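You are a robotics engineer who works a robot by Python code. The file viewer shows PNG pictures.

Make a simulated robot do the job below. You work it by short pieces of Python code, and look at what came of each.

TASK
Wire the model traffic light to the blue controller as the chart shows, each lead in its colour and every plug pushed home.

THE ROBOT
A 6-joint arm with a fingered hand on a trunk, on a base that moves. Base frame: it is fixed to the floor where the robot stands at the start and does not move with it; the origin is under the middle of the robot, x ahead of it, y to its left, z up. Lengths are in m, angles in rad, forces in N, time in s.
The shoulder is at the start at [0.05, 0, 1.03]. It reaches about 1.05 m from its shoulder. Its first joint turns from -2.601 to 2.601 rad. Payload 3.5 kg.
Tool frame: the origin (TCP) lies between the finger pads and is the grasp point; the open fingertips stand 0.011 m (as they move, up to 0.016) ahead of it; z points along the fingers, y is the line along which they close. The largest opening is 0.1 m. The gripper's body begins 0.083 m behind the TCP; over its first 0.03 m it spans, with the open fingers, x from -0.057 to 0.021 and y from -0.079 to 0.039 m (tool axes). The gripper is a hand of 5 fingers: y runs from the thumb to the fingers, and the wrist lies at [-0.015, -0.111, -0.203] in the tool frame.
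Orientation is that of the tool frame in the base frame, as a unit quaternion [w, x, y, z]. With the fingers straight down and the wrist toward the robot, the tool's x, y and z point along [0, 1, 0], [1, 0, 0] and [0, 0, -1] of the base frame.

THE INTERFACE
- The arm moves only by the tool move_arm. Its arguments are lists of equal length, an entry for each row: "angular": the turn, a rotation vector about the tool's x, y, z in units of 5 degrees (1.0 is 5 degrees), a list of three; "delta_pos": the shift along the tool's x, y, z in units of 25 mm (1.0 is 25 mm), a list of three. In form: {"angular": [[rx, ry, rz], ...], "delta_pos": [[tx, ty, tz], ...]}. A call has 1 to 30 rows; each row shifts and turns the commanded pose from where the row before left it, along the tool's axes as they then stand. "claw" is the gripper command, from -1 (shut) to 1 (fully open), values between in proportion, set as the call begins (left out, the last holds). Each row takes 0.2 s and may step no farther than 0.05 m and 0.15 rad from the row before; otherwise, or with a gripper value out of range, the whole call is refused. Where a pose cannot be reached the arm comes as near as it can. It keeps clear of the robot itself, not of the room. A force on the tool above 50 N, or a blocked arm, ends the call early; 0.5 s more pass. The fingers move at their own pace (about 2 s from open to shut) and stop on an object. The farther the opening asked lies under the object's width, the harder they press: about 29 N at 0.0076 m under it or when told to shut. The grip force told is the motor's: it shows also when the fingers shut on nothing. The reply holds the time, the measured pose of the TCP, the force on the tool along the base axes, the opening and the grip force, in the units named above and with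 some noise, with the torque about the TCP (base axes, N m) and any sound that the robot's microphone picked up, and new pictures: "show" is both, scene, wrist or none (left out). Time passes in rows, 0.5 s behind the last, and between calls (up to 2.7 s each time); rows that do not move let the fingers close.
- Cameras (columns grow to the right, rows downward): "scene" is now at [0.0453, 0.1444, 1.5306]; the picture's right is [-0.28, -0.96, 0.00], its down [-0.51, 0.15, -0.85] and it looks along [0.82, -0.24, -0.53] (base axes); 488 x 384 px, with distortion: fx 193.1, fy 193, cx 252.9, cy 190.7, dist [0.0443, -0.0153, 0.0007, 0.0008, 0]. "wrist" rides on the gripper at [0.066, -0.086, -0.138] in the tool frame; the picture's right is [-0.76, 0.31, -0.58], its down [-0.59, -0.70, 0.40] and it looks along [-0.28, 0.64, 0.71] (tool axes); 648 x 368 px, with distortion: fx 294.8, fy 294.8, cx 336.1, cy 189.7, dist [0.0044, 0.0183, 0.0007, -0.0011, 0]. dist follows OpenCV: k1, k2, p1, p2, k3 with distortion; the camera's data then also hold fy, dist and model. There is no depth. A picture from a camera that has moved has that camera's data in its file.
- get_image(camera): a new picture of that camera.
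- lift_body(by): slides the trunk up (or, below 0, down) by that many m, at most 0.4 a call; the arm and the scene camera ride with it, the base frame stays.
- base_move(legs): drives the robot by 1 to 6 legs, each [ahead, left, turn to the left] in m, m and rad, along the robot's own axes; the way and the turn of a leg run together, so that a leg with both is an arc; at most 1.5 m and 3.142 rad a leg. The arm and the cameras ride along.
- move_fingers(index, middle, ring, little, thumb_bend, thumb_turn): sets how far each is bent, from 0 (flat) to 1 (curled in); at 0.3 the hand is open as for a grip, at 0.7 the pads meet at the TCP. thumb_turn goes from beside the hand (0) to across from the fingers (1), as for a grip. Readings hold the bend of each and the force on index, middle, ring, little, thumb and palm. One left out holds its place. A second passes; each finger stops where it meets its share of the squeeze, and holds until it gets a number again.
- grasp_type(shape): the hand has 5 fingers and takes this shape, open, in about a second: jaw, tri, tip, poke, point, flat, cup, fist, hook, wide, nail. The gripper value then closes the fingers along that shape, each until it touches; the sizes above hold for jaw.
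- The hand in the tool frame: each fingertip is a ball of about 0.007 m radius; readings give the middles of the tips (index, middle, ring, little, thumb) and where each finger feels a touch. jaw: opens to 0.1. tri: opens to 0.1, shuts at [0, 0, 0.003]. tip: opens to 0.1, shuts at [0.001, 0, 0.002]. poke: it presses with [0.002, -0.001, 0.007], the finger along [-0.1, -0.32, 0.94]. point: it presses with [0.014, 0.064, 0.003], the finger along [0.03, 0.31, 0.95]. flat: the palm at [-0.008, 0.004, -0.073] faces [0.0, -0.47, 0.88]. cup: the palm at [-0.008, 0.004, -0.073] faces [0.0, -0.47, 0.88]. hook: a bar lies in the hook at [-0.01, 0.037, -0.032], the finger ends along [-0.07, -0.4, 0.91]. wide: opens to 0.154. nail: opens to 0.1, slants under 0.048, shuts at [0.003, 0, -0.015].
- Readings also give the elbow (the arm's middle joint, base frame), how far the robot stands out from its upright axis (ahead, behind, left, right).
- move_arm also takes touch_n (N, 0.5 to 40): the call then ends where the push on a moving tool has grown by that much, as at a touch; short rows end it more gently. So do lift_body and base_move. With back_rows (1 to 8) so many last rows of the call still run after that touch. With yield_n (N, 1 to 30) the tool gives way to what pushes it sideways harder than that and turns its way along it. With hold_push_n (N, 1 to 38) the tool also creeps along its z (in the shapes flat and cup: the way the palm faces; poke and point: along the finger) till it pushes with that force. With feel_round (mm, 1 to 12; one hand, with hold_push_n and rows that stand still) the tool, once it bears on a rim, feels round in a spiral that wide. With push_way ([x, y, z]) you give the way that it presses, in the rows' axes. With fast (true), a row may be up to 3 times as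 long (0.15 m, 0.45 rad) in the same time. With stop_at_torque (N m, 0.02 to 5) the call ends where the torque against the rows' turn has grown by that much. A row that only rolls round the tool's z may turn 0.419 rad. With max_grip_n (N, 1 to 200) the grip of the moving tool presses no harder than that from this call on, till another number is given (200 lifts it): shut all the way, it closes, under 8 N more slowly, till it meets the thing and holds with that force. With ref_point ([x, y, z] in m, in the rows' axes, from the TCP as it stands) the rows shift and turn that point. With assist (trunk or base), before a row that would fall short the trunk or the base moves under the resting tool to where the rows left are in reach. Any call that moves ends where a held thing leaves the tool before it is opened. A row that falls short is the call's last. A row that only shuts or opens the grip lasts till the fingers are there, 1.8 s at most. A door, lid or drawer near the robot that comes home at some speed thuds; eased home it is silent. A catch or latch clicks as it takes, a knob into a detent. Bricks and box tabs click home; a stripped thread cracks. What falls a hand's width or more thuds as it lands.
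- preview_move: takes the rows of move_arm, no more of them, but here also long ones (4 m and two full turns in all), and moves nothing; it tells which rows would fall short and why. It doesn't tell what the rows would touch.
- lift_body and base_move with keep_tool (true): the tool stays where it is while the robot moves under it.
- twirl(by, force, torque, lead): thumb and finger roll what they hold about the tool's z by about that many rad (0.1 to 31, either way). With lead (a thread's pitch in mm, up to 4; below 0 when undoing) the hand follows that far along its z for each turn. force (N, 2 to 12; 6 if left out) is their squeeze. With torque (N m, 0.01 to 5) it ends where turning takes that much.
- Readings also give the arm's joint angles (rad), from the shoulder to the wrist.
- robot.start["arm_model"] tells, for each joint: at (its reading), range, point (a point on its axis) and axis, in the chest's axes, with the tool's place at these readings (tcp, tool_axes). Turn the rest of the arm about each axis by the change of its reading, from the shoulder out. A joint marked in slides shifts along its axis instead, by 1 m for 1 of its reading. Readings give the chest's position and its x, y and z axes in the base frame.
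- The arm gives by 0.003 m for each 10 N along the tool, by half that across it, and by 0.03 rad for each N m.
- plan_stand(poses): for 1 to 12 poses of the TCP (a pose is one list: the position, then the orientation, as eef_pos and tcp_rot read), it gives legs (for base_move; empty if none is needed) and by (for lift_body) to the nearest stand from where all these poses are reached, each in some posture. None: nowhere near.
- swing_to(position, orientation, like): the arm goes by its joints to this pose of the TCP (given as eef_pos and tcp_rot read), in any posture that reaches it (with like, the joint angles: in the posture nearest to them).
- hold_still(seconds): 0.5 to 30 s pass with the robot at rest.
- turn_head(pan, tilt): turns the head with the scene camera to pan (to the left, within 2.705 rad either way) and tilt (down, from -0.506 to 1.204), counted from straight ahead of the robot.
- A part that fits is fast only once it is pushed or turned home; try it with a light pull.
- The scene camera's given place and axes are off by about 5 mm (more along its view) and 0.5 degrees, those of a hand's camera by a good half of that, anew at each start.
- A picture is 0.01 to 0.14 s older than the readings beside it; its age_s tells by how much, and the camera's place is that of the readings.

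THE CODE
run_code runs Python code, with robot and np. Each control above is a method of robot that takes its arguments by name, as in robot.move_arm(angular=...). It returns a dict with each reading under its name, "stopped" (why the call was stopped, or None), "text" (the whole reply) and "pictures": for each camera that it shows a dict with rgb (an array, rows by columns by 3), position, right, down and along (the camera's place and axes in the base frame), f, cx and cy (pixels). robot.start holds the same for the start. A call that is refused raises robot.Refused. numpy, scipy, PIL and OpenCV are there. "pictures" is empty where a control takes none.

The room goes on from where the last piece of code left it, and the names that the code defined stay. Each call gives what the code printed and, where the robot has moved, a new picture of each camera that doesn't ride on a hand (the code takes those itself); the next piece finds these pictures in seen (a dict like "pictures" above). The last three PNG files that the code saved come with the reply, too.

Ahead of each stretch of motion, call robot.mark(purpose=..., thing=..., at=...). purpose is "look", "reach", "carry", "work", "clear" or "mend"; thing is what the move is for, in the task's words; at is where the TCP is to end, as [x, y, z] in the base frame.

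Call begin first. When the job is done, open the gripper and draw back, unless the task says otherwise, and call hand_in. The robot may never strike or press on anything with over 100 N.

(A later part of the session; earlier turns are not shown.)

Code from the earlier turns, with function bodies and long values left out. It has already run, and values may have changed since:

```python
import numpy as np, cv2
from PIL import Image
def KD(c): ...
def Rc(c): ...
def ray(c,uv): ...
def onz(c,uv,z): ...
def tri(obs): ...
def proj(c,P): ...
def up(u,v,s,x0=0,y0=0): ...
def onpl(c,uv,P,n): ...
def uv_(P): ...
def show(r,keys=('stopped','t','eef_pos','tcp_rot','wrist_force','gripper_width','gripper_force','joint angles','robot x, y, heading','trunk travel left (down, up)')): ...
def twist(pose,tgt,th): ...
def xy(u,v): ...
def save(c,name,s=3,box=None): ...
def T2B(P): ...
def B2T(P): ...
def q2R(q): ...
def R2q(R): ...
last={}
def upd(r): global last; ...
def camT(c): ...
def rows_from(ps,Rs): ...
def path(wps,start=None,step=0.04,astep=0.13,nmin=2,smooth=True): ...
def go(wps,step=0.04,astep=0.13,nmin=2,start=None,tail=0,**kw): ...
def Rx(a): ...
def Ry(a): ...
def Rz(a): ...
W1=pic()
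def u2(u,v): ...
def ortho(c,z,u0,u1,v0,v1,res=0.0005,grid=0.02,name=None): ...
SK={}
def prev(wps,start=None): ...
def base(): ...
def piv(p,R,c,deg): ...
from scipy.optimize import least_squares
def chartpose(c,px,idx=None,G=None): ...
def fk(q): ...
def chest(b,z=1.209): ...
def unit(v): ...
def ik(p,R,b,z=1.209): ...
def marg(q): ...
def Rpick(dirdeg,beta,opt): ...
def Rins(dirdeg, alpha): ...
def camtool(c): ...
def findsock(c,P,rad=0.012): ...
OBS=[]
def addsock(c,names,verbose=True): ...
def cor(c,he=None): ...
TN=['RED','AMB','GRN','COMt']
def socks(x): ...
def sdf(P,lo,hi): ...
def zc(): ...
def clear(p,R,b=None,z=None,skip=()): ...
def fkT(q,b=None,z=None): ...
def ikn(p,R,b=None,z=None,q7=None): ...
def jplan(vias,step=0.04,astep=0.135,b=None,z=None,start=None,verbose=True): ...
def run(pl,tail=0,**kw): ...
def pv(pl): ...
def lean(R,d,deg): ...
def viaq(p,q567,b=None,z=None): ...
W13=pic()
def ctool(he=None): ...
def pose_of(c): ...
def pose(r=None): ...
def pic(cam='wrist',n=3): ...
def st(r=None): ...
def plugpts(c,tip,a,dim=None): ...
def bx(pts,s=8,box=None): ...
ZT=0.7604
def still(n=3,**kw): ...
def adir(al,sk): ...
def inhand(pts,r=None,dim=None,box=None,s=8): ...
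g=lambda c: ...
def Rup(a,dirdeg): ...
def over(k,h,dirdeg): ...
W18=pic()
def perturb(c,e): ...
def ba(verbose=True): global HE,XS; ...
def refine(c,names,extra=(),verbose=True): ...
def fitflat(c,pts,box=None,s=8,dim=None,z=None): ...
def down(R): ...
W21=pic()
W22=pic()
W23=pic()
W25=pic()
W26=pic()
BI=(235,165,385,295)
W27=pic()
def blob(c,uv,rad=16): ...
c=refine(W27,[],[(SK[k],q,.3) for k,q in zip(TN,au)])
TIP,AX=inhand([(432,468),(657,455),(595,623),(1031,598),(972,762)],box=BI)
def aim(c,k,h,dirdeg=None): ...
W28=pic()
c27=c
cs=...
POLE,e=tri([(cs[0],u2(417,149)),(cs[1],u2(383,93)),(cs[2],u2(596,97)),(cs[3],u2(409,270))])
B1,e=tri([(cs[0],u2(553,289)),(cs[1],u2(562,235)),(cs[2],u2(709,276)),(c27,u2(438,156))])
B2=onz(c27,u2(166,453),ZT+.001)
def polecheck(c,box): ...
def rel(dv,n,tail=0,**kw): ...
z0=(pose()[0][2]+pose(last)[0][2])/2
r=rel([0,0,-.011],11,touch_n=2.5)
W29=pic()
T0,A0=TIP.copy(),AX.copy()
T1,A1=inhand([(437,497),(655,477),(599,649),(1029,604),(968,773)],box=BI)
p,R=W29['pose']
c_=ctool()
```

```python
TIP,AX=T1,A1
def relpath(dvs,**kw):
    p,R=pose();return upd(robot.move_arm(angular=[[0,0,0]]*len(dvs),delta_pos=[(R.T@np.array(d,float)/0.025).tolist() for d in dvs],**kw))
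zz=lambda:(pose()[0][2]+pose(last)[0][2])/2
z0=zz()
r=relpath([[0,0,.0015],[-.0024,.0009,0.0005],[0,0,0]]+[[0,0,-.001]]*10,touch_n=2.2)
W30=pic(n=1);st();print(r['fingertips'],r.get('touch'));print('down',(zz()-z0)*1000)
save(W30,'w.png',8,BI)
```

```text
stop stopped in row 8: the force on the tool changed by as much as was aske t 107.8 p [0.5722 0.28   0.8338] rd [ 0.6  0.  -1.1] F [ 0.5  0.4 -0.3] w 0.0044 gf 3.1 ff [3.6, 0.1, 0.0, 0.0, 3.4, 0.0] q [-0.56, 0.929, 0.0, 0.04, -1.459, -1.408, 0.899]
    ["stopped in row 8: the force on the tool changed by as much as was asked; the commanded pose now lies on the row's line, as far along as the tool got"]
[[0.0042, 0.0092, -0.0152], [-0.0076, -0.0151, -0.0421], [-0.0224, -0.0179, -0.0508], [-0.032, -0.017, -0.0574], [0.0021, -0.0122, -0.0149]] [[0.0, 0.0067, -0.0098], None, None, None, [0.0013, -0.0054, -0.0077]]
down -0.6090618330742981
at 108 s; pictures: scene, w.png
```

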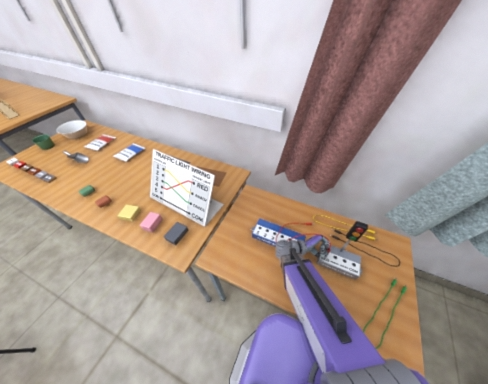

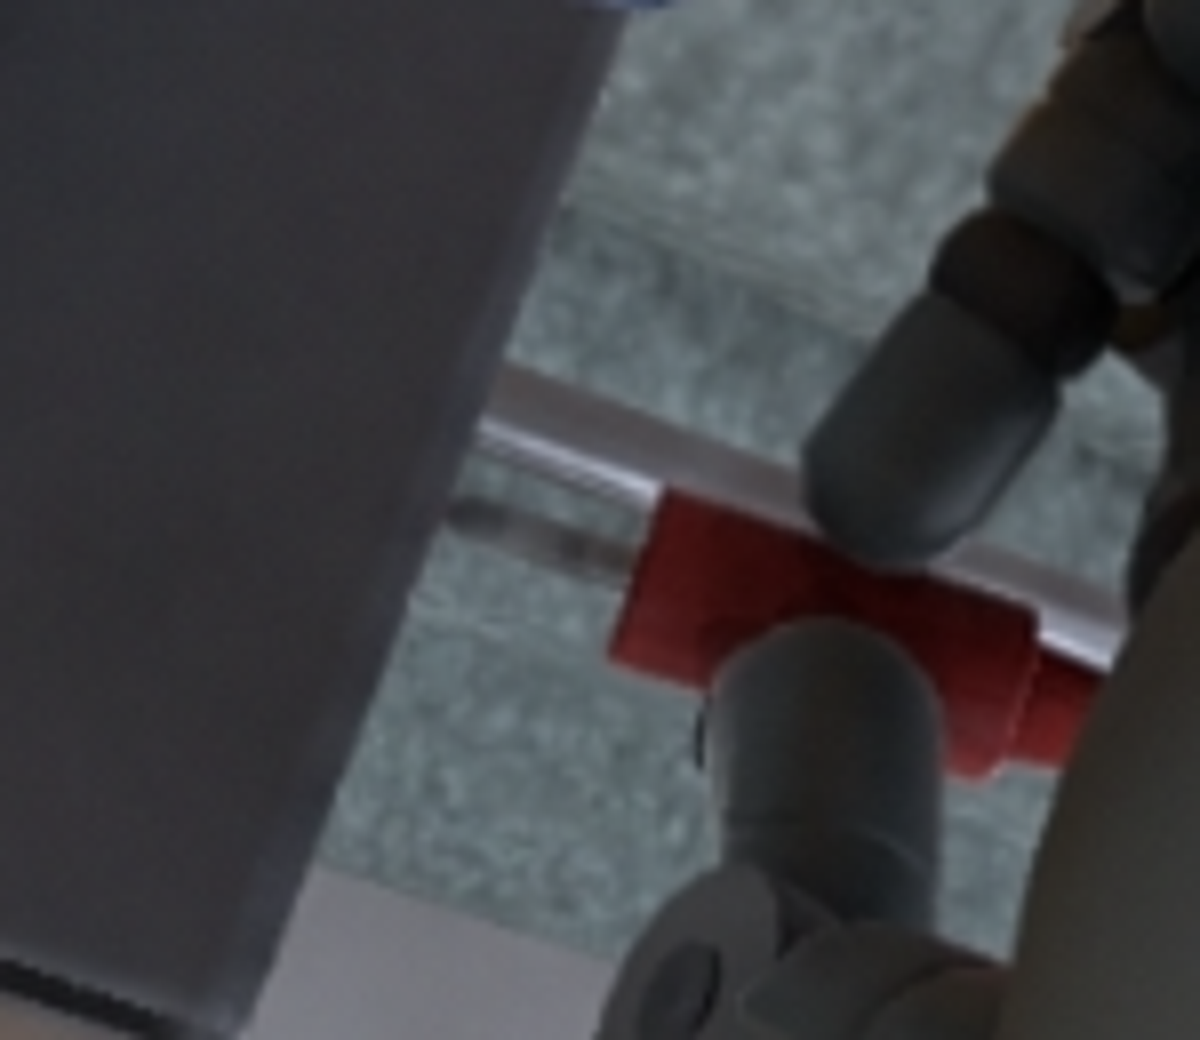

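```python
for W,pts in((W21,[(276,181),(495,176),(427,332),(843,330),(775,490)]),(W22,[(322,117),(547,113),(480,275),(912,265),(835,440)]),(W23,[(283,160),(510,152),(446,322),(893,303),(822,478)])):
    cc=refine(W,['3','4','5','COM'],verbose=False);px=bx(pts)
    def f(x):
        aa=Rz(x[2])@Ry(x[6])@np.array([1.,0,0]);C=np.array([x[0],x[1],ZT+.0063])
        return np.r_[(plugpts(cc,C+aa*.028,aa,dict(lp=x[3],lb=x[4],rb=x[5]))-px).ravel(),x[6]/5]
    s=least_squares(f,[.40,.465,18,.014,.028,.006,0],x_scale=[.001,.001,1,.001,.001,.001,1]);print(s.x[:2],s.x[2].round(1),s.x[3:6]*1000,s.x[6].round(1),s.fun.round(1))
    p,R=cc['pose'];aa=Rz(s.x[2])@np.array([1.,0,0]);print('   in tool',R.T@(np.r_[s.x[:2],ZT+.0063]+aa*.028-p)*1000,R.T@aa)
```

```text
[0.4001 0.4667] 17.9 [14.4594 27.5882  6.1418] 0.2 [ 0.2 -0.5 -0.1  0.3 -0.2  0.4 -0.1 -0.1  0.2 -0.1  0. ]
   in tool [28.7099  3.1171  7.3646] [0.9243 0.007  0.3816]
[0.3995 0.4668] 17.1 [14.5806 27.5163  6.3649] 0.9 [ 0.2 -0.4  0.2 -0.1 -0.5  0.6 -0.5  0.2  0.5 -0.4  0.2]
   in tool [30.1965  4.6066 -0.8614] [0.9234 0.0136 0.3836]
[0.3971 0.475 ] 19.2 [14.3371 27.927   6.244 ] 0.5 [ 0.  -0.1  0.3 -0.  -0.4  0.2 -0.4  0.1  0.4 -0.1  0.1]
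   in tool [31.5101 -1.216  -2.1058] [ 0.9233 -0.0219  0.3834]
at 108 s; pictures: none, as the robot has not moved
```

```python
DIM=dict(lp=.01445,lb=.0277,rb=.00625)
def inhand(pts,tips=None,touch=None,dim=None,box=None,s=8,sk0=None):
    c=ctool();px=bx(pts,s,box);D=dim or DIM;T=np.array(last['fingertips'] if tips is None else tips);tc=touch or [last['touch'][0],last['touch'][4]];K=[np.array(k) for k in tc]
    ok=~np.isnan(px[:,0])
    def f(x):
        a=adir(x[3],x[4]);tip=x[:3]
        dist=lambda P:np.linalg.norm(np.cross(P-tip,a))
        M=(K[0]+K[1])/2;e=(M-tip)-a*((M-tip)@a);o=unit(np.cross(a,[0,1,0]))
        Cm=(T[0]+T[4])/2;ec=(Cm-tip)-a*((Cm-tip)@a)
        return np.r_[((plugpts(c,tip,a,D)-px)[ok]/0.3).ravel(),e[1]/0.0007,(e@o)/0.0015,ec[1]/0.0008]
    z=least_squares(f,[.03,0,0,68,0],x_scale=[.001,.001,.001,1,1]);sd=np.sqrt(np.diag(np.linalg.inv(z.jac.T@z.jac)))
    a=adir(*z.x[3:]);M=(T[0]+T[4])/2;o=unit(np.cross(a,[0,1,0]))
    print('tip',(z.x[:3]*1000).round(1),'alpha,skew',z.x[3:].round(1),'sd',(sd[:3]*1000).round(1),sd[3:].round(1),'res',z.fun.round(1),'grip',round((z.x[:3]-M)@a*1000,1),'out',round((z.x[:3]-M)@o*1000,1))
    return z.x[:3],a
inhand([(275,174),(502,161),(440,335),(884,312),(822,478)],W25['tips'],[[0.004,0.0062,-0.0138],[0.0034,-0.0072,-0.014]])
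inhand([(432,468),(657,455),(595,623),(1031,598),(972,762)],W27['tips'],[[0.0032,0.0058,-0.0129],[0.0032,-0.0067,-0.0126]],box=BI)
inhand([(437,497),(655,477),(599,649),(1029,604),(968,773)],W29['tips'],[[0.0013,0.0056,-0.0111],[0.0025,-0.0056,-0.0088]],box=BI)
TIP,AX=inhand([(447,510),(666,487),(608,657),(1036,610),(985,778)],box=BI)
def track(ca,cb,P3,win=17):
    u0=np.atleast_2d(proj(ca,P3)).astype(np.float32);u1=np.atleast_2d(proj(cb,P3)).astype(np.float32)
    return cv2.calcOpticalFlowPyrLK(g(ca),g(cb),u0,u1.copy(),winSize=(win,win),maxLevel=1,flags=cv2.OPTFLOW_USE_INITIAL_FLOW)[0]
Image.fromarray(np.hstack([np.array(Image.fromarray(W['rgb'][60:350,60:360]).resize((750,725),Image.BICUBIC)) for W in(W27,W30)])).save('w.png')
```

```text
tip [31.2 -2.  -1.1] alpha,skew [66.  -1.8] sd [0.5 0.9 1.4] [2.8 1.7] res [ 0.1 -0.3  1.5  0.7 -0.5  0.2 -0.4 -2.3 -0.5  1.5  0.8 -0.3 -0.2] grip 31.2 out 1.4
tip [30.2 -1.3  1.8] alpha,skew [64.9 -1.7] sd [0.5 0.8 1.3] [2.7 1.7] res [-0.  -0.5  0.5 -0.3 -0.5  0.9  0.3 -2.  -0.2  1.9 -0.1 -1.1 -1. ] grip 31.1 out 3.4
tip [27.5 -0.1  6.6] alpha,skew [58.9  0. ] sd [0.3 0.4 0.7] [1.8 1.1] res [ 0.3  0.2 -0.   0.2 -1.1 -1.  -0.9 -0.8  1.6  1.5  0.2 -0.6 -1.3] grip 31.4 out 5.6
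tip [26.5 -0.6  6.5] alpha,skew [59.9 -1.4] sd [0.4 0.5 0.8] [2.2 1.3] res [-0.1 -0.2 -0.5  0.1  0.2 -0.   0.4 -1.1 -0.1  1.4  0.7 -0.2 -2.1] grip 31.0 out 7.0
at 108 s; pictures: w.png
```

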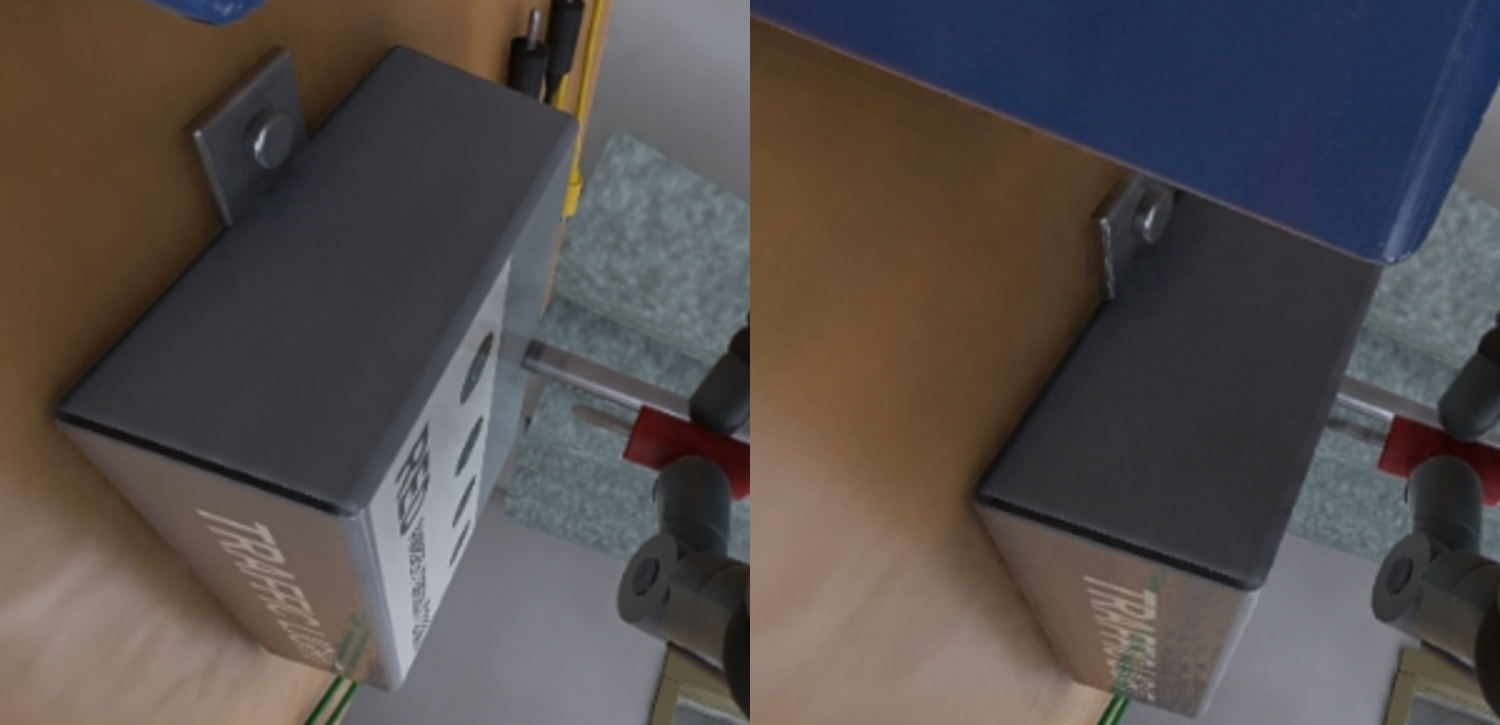

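```python
def uvc(q,x0=0): return np.array(up(q[0]-x0,q[1],2.5,60,60))
nl=np.array([1,-0.0097,0]);PLn=np.array([0.5364,0.333,0])
LM=[onpl(c27,uvc((56,410)),PLn,nl),onpl(c27,uvc((231,226)),PLn,nl),onz(c27,uvc((184,128)),ZT+.0025),onpl(c27,uvc((352,512)),PLn,nl),onz(c27,uvc((272,140)),ZT+.005)];print(np.array(LM))
ob=[(X,uvc(q,750),.7) for X,q in zip(LM,[(975,492),(1112,299),(1092,216),(1255,587),(1155,214)])]
ob.append((POLE+[0,0,.002],np.array(up(510,412,8,*BI[:2])),1.0))
c=refine(W30,[],ob);p,R=c['pose'];print('tip-socket',(p+R@TIP-SK['RED'])*1000,R@AX)
print([(proj(c,X)-uv).round(1) for X,uv,_ in ob])
```

```text
[[0.5355 0.2353 0.7628]
 [0.5358 0.2738 0.7628]
 [0.5114 0.2717 0.7629]
 [0.5355 0.2353 0.8054]
 [0.5237 0.2852 0.7654]]
refine: tcp shift [0.2 0.9 0.4] rot [-1.   2.7  0.8] chi2 20.0
tip-socket [7.6325 3.7579 0.615 ] [ 0.2125  0.0605 -0.9753]
[array([0.3, 0.4]), array([-0.6, -1. ]), array([1.1, 0.3]), array([0.5, 0.1]), array([-0.4,  0.1]), array([-3.1, -0.6])]
at 108 s; pictures: none, as the robot has not moved
```

```python
AX=adir(61,-1.5);TIP=TIP+np.array([.0003,-.0002,-.0005])
p2,R2=aim(c,'RED',0.005)
tip2=p2+R2@TIP;R2=Rz(-6)@R2;p2=tip2-R2@TIP
print(ikn(p2,R2).round(2),clear(p2,R2)[:3],clear(p2-[0,0,.02],R2)[:3])
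p,R=pose()
if marg(ikn(p2,R2))>0.01:
    r=go([(p+[0,0,.005],R),(p2,R2)],step=0.006,astep=.06)
    W31=pic(n=1);st();print(r['fingertips'],r.get('touch'));save(W31,'w.png',8,BI);save(W31,'w2.png',2)
```

```text
[-0.52  1.02  0.    0.02 -1.25 -1.36  0.85] [(0.024, 'ctrl', 'cam'), (0.027, 'tlb', 'thumb'), (0.052, 'pole', 'ring')] [(0.007, 'tlb', 'thumb'), (0.008, 'ctrl', 'cam'), (0.046, 'table', 'cam')]
stop None t 112.6 p [0.5702 0.2766 0.8362] rd [1.2 0.3 0.4] F [-0.4  0.6 -1. ] w 0.0044 gf 3.4 ff [3.8, 0.0, 0.0, 0.1, 3.6, 0.0] q [-0.524, 1.021, 0.0, 0.026, -1.251, -1.365, 0.859]
[[0.0042, 0.0092, -0.0152], [-0.008, -0.0144, -0.0412], [-0.0224, -0.0179, -0.0508], [-0.032, -0.017, -0.0574], [0.0021, -0.0122, -0.0149]] [[-0.0001, 0.0069, -0.009], None, None, None, [0.0023, -0.0058, -0.007]]
at 113 s; pictures: scene, w.png, w2.png
```

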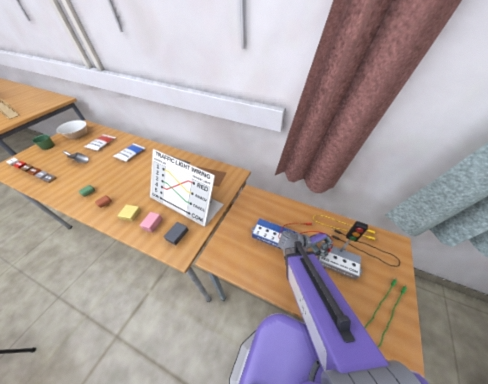

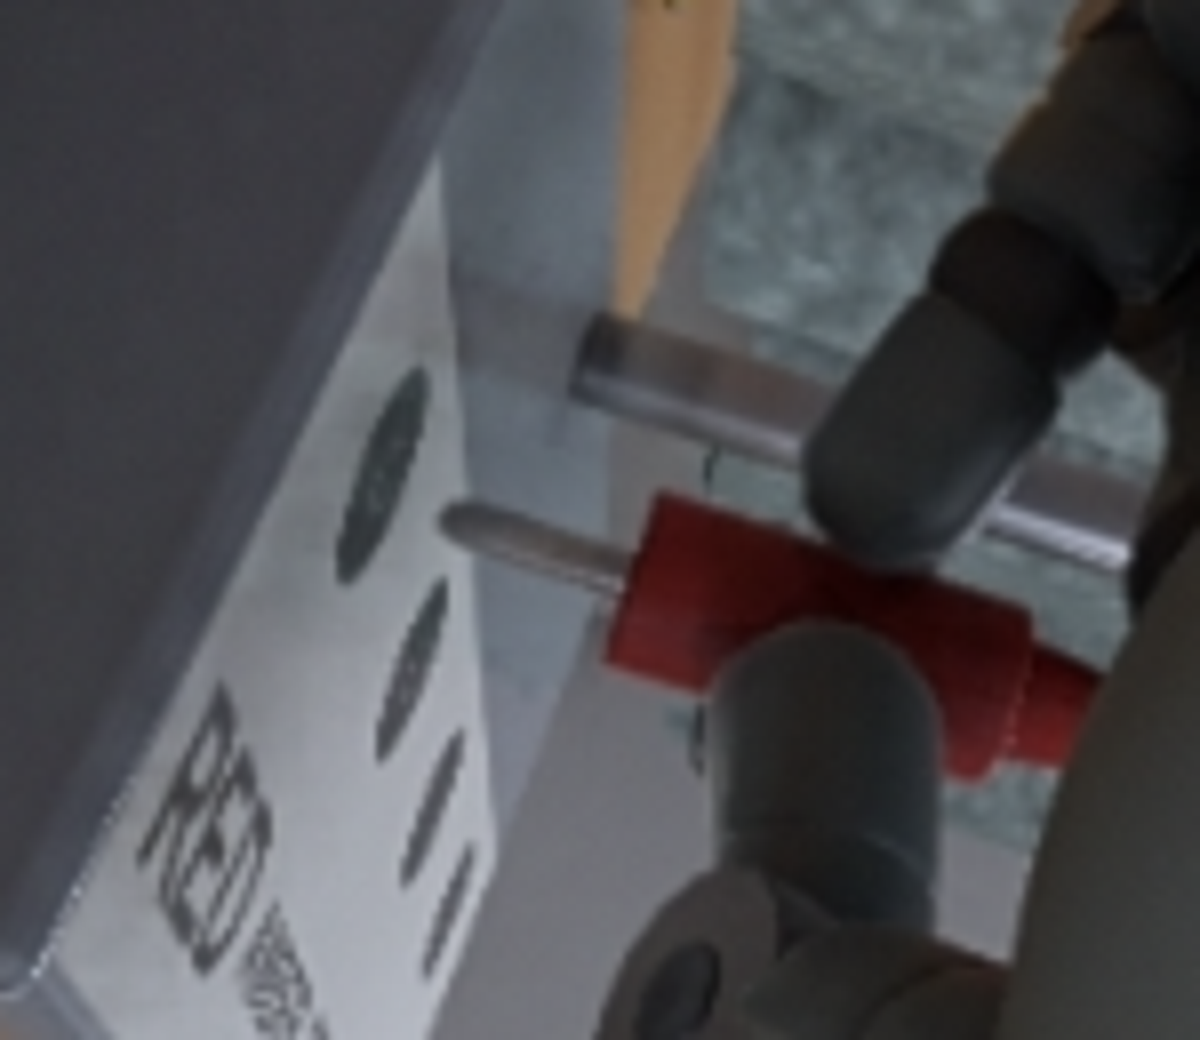

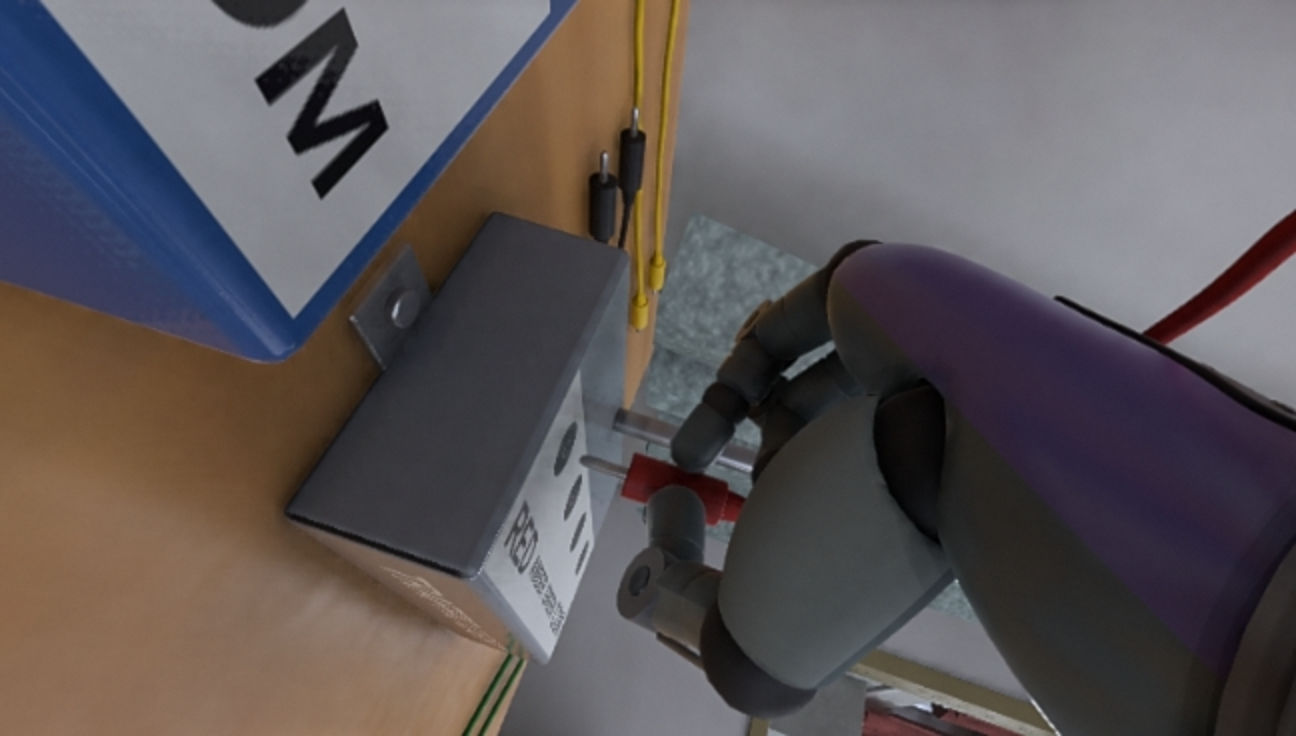

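```python
man=bx([(382,476),(411,670),(433,808),(449,912)],8,BI)
au=[blob(W31,q) for q in man];print(np.array(au)-man)
c=refine(W31,[],[(SK[k],q,.3) for k,q in zip(TN,au)])
TIP,AX=inhand([(440,517),(661,491),(604,661),(1031,611),(980,781)],box=BI)
p,R=c['pose'];e=p+R@TIP-SK['RED'];print('tip-socket',e*1000,R@AX)
z0=zz()
r=relpath([[-e[0]*.8,-e[1]*.8,0],[-e[0]*.2,-e[1]*.2,-.001],[0,0,-.001]]+[[0,0,-.001]]*11,touch_n=2.2)
W32=pic(n=1);st();print(r['fingertips'],r.get('touch'));print('down',(zz()-z0)*1000)
save(W32,'w.png',8,BI)
```

```text
[[-0.0729 -0.1999]
 [ 0.0906 -0.354 ]
 [-0.0789 -0.0906]
 [-0.139  -0.2232]]
refine: tcp shift [0.8 0.8 1.5] rot [ 2.  -0.6  4.3] chi2 10.5
tip [26.7 -1.2  6.7] alpha,skew [60.7 -2.3] sd [0.4 0.6 0.9] [2.4 1.4] res [ 0.2 -0.7 -0.8  0.3 -0.   0.4  0.2 -0.7  0.3  0.9  0.7 -0.2 -2. ] grip 31.1 out 7.4
tip-socket [ 1.0986 -0.9767  4.6771] [ 0.0061 -0.0121 -0.9999]
stop stopped in row 13: the held thing left the tool; the commanded pose is t 118.6 p [0.5686 0.2768 0.8266] rd [1.1 0.3 0.1] F [-0.1  0.4  0.5] w 0.0 gf 5.0 ff [0.1, 0.1, 0.0, 0.0, 0.0, 0.0] q [-0.524, 1.007, 0.0, 0.033, -1.255, -1.361, 0.873]
    ['stopped in row 13: the held thing left the tool; the commanded pose is now the measured one']
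[[0.0068, 0.0043, -0.0171], [-0.0073, -0.0147, -0.0453], [-0.0229, -0.0177, -0.0518], [-0.0321, -0.0166, -0.0588], [0.0021, -0.0081, -0.0163]] None
down -9.723572446557416
at 119 s; pictures: scene, w.png
```

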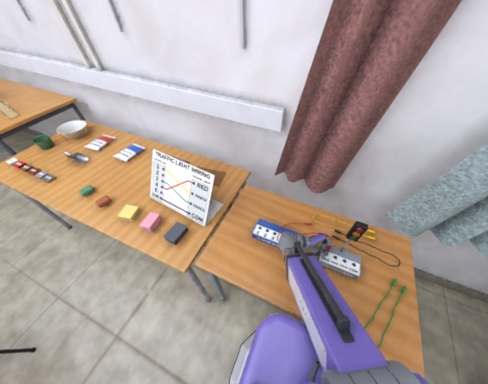

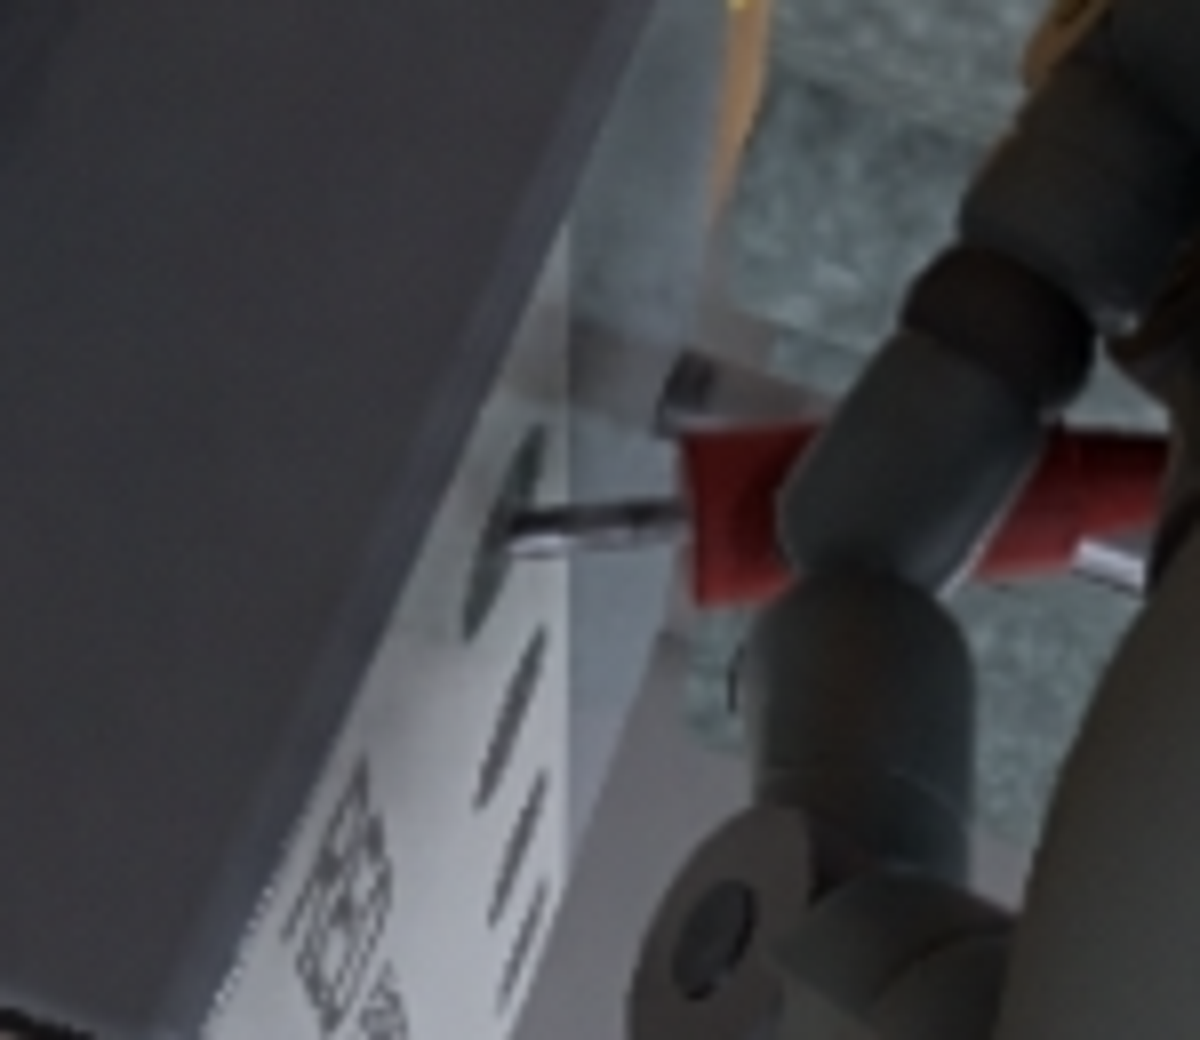

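```python
W33=pic(n=1);save(W33,'w.png',8,BI);save(W33,'w2.png',2);S9=pic('scene');save(S9,'s.png',8,(235,195,415,300))
```

```text
at 121 s; pictures: w.png, w2.png, s.png
```

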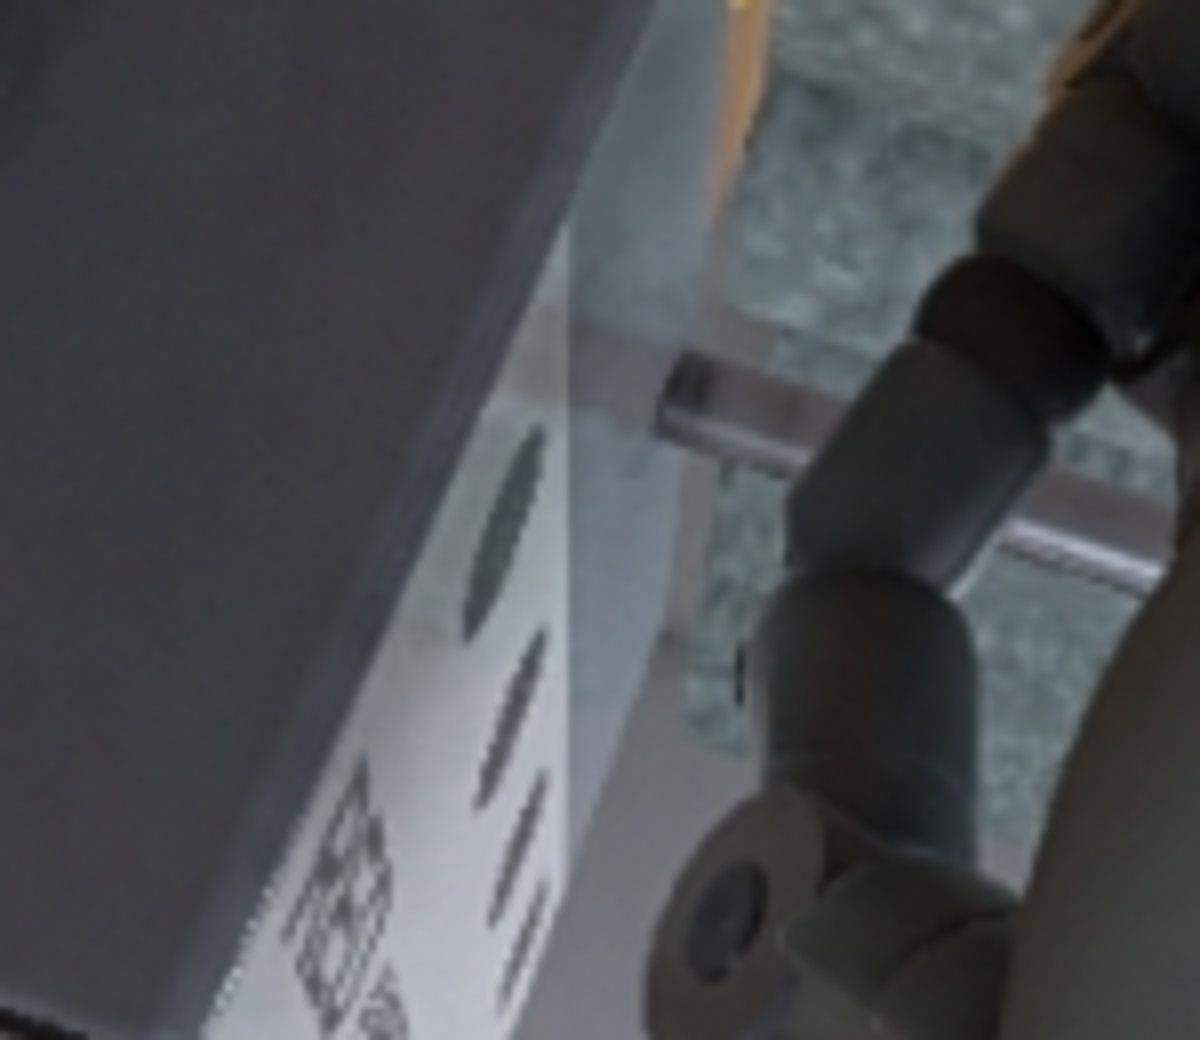

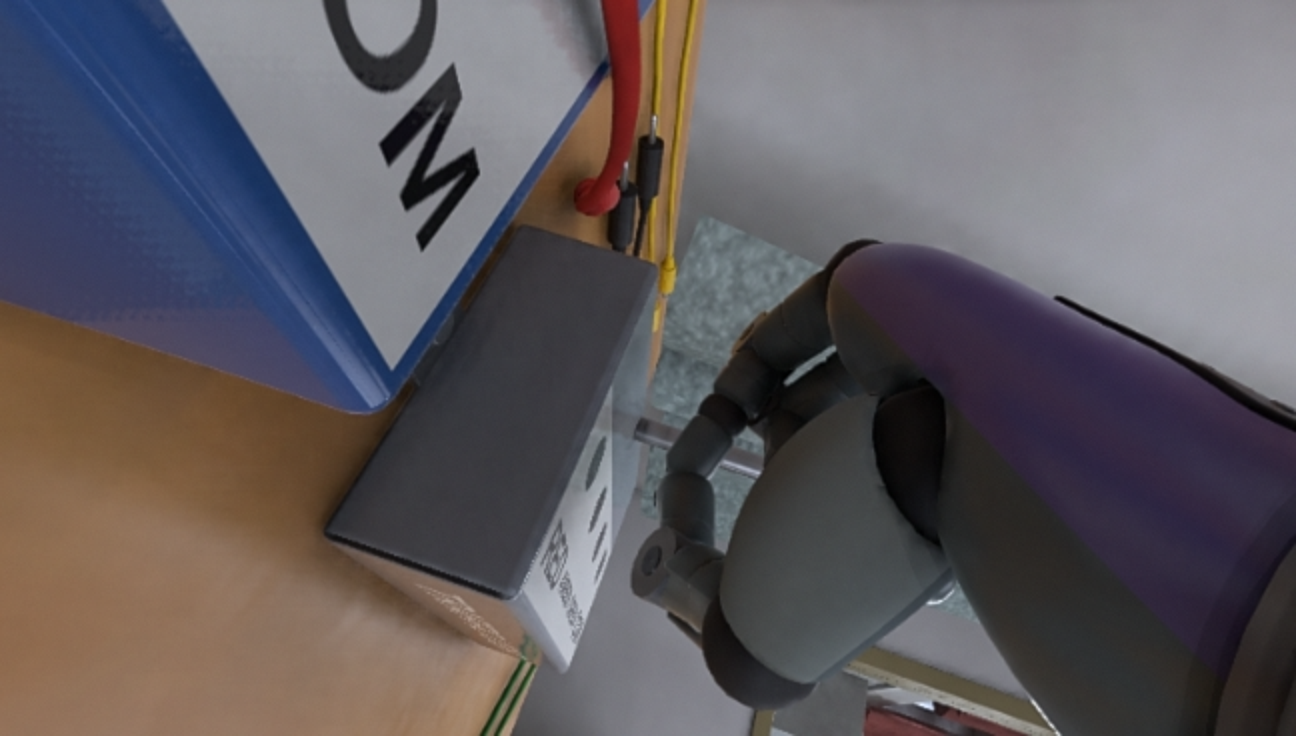

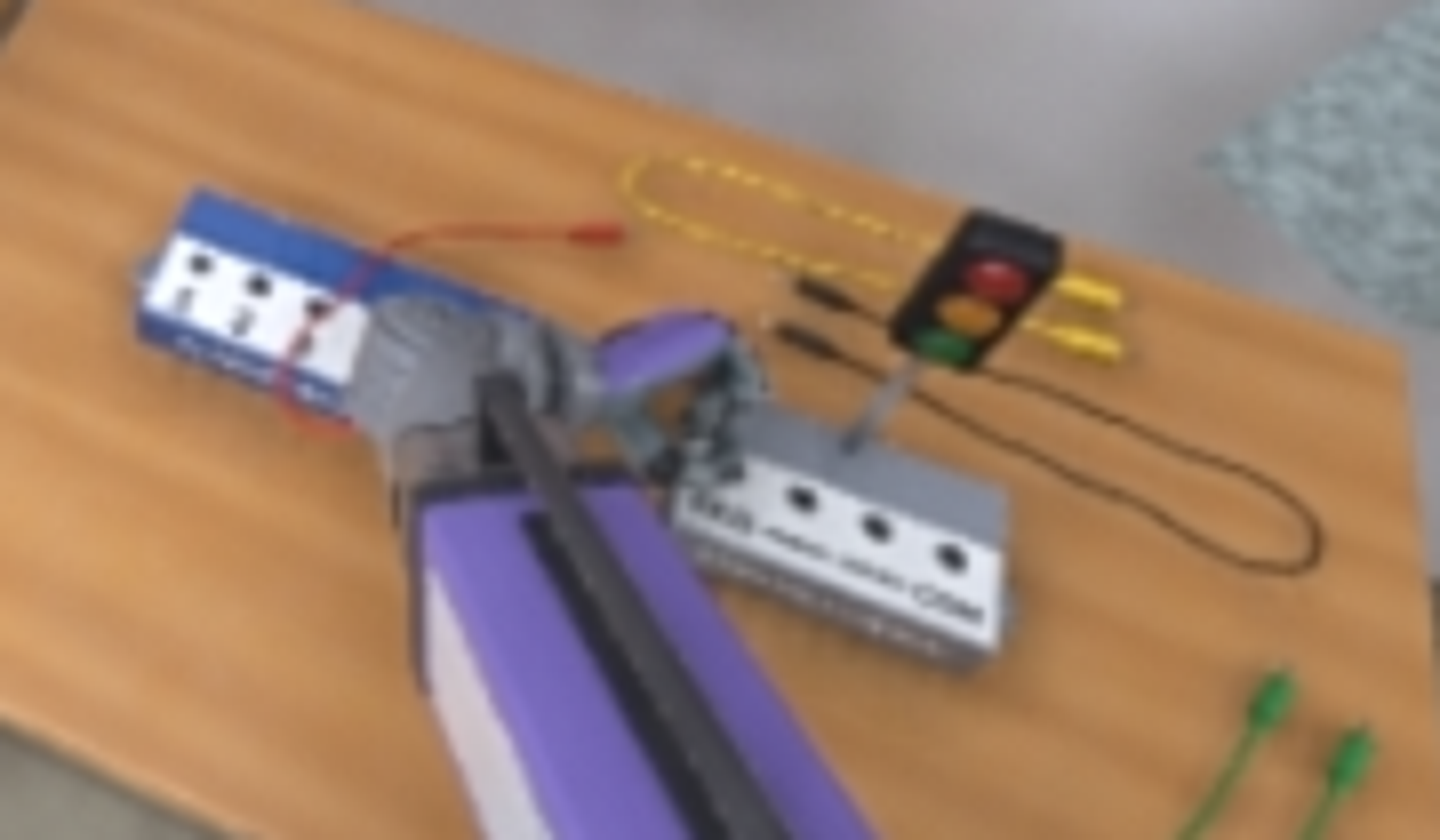

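```python
robot.mark(purpose='mend',thing='the red plug that slipped from the pinch',at=T2B([0.41,0.44,0.76]).tolist())
p,R=pose()
v0=(p+[-0.005,0.005,.04],R)
v3=viaq([0.50,0.36,0.905],[-0.8,-1.12,-0.6])
v2=viaq([0.46,0.42,0.885],[-0.35,-1.25,-2.0])
v1=viaq([0.43,0.44,0.86],[-0.3,-1.55,-2.62])
pl=jplan([v0,v3,v2,v1],astep=.142);pv(pl)
```

```text
rows 24 margin 0.085 min|q6| 1.12 zmin 0.827 clear [(0.015, 'ctrl', 'cam', 0), (0.016, 'tlb', 'thumb', 0), (0.051, 'head', 'lit', 2), (0.054, 'pole', 'ring', 0), (0.055, 'table', 'cam', 0)]
  vias q [[-0.52, 1.01, 0.03, -1.26, -1.36, 0.87], [-0.53, 1.08, 0.02, -1.24, -1.39, 0.8], [-0.48, 1.3, 0.04, -0.8, -1.12, -0.6], [-0.4, 1.36, 0.11, -0.35, -1.25, -2.0], [-0.41, 1.36, 0.19, -0.3, -1.55, -2.62]]
every row is in reach
at 121 s; pictures: scene
```

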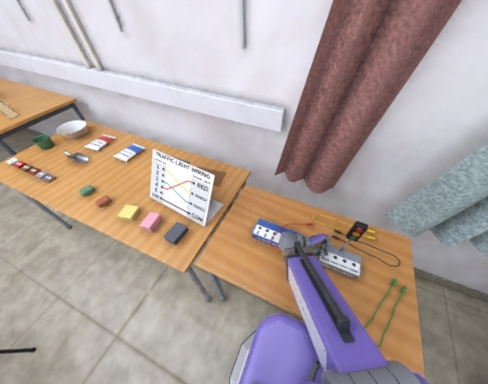

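```python
v3b=viaq([0.48,0.39,0.90],[-0.55,-1.18,-1.3])
pl=jplan([v0,v3,v3b],astep=.142)
r=run(pl,claw=-0.52);st()
W34=pic();save(W34,'w2.png',2);S10=pic('scene');save(S10,'s.png',8,(235,195,415,300))
```

```text
rows 15 margin 0.085 min|q6| 1.12 zmin 0.827 clear [(0.015, 'ctrl', 'cam', 0), (0.016, 'tlb', 'thumb', 0), (0.05, 'head', 'lit', 2), (0.054, 'pole', 'ring', 0), (0.055, 'table', 'cam', 0)]
  vias q [[-0.52, 1.01, 0.03, -1.26, -1.36, 0.87], [-0.53, 1.08, 0.02, -1.24, -1.39, 0.8], [-0.48, 1.3, 0.04, -0.8, -1.12, -0.6], [-0.44, 1.34, 0.07, -0.55, -1.18, -1.3]]
stop None t 124.3 p [0.4787 0.3916 0.9005] rd [ 0.7 -1.6  0.1] F [-0.3 -0.2  0. ] w 0.0242 gf 0.1 ff [0.0, 0.0, 0.1, 0.0, 0.0, 0.0] q [-0.445, 1.344, 0.0, 0.073, -0.552, -1.178, -1.299]
at 124 s; pictures: scene, w2.png, s.png
```

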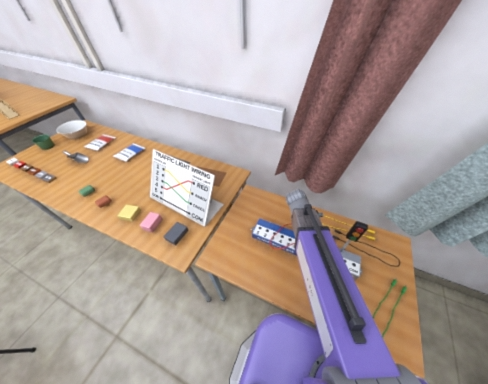

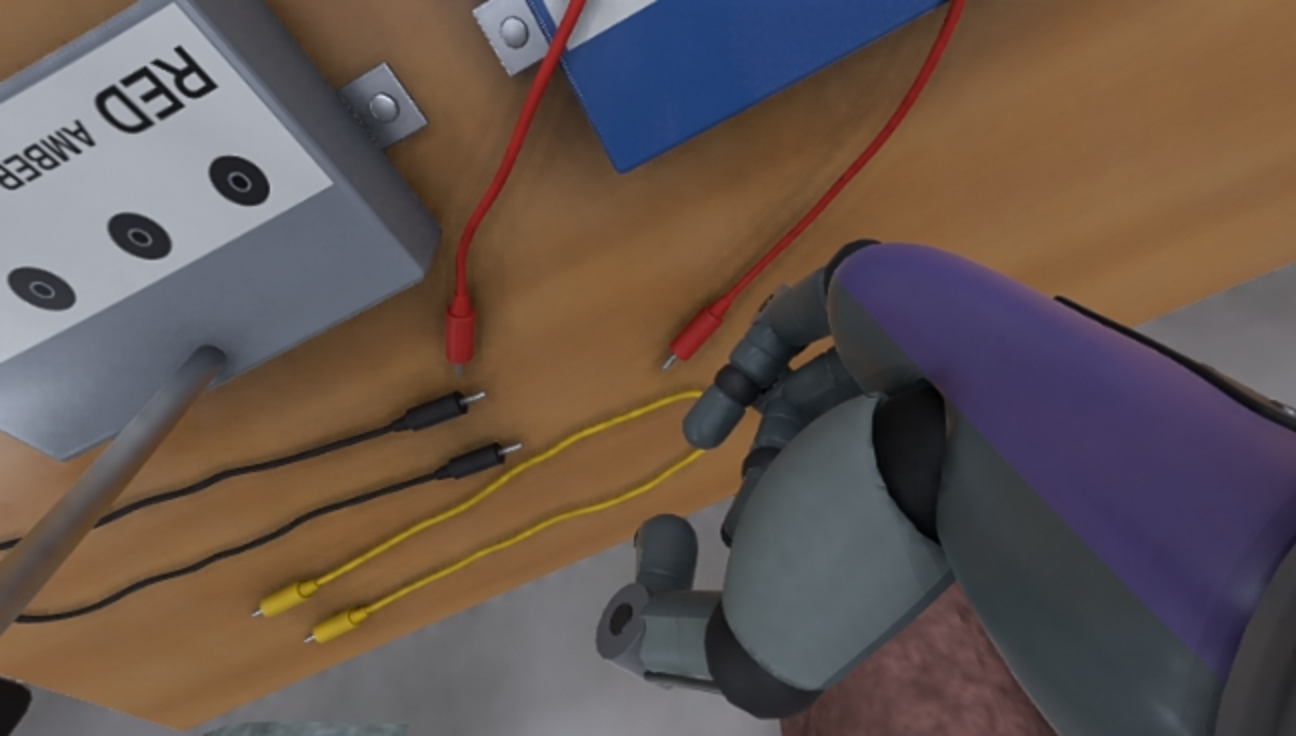

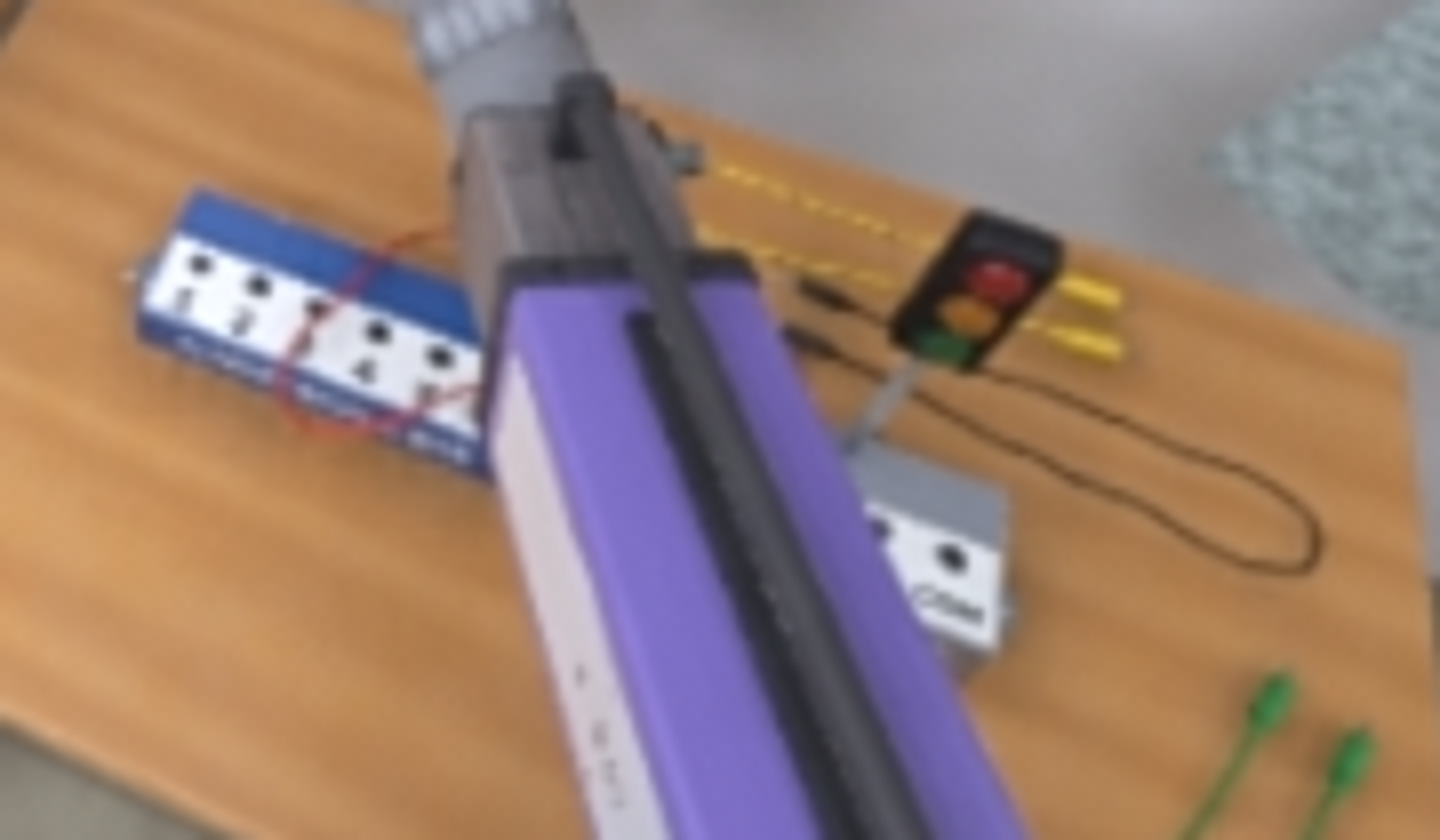

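```python
addsock(W34,['RED','AMB','GRN']);addsock(W26,['RED','AMB','COMt'],False);addsock(W21,['3','4','5','COM'],False)
for k,q in zip(TN,[blob(W31,q) for q in man]): OBS.append((W31,k,q))
ba()
c=refine(W34,['RED','AMB','GRN'])
ortho(c,ZT+.00625,0.33,0.65,0.25,0.55,0.0003,0.02,'o1.png')
save(W34,'w.png',8,(205,130,385,230))
```

```text
RED [119.5  90.2] [-0.1 -0.8  0. ] 8.05
AMB [ 69.7 117.9] [-0.  -0.6  0. ] 8.08
GRN [ 16.4 142.9] [ 1.2 -2.   0. ] 8.93
chi2 136.26954646105938 163 HE rot [0.2913 0.2097 0.1998] t [-0.4958  0.4445  1.2519] sd [0.1173 0.0865 0.1293] [0.3575 0.4828 0.7993]
[ 0.2265  0.2841  0.806   0.0401 -0.0147  0.5623  0.279  -0.0177 -0.0002] [0.638  0.6706 0.6564] {'rAt': array([0.4387, 0.4314, 0.7667]), 'rBt': array([0.428 , 0.4698, 0.7667])}
[[-2.7 -0.7 -4.2 -0.7  0.  -1.1]
 [ 0.7  2.8 -0.7 -0.5  0.1  1.1]
 [-0.3  3.1 -1.5 -0.3 -0.  -0.2]
 [ 1.   3.1 -0.  -0.2  0.   0.3]
 [ 0.7  3.1 -0.5 -0.4  0.2 -0.5]
 [-0.2  0.3 -0.2 -0.  -0.  -0. ]
 [ 2.2  1.9 -0.3 -0.2  0.2  0.4]
 [-0.9  1.2  0.9  0.2 -0.2 -0.1]
 [-0.2 -3.2  1.   0.5  0.   0.2]
 [ 1.5  1.2  1.9 -0.1  0.3 -0.1]
 [-1.6 -1.1  1.6 -0.3  0.2  0.5]
 [ 0.7  1.8 -1.4  0.1 -0.1 -0.3]
 [-0.9 -0.5  0.3 -0.3 -0.2 -0. ]
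 [ 1.9 -2.8  4.1  0.9  0.1 -0.3]
 [-3.9  3.3  8.8  1.3 -0.6 -0.5]
 [ 1.3 -1.1 -0.4 -0.4  0.3  0. ]
 [ 1.2 -0.   1.3  0.2 -0.5 -0.4]
 [ 3.   0.7 -2.   0.1  0.2  1. ]]
refine: tcp shift [-0.1 -0.5 -1.6] rot [-5.2  3.8 11.9] chi2 98.9
at 124 s; pictures: o1.png, w.png
```

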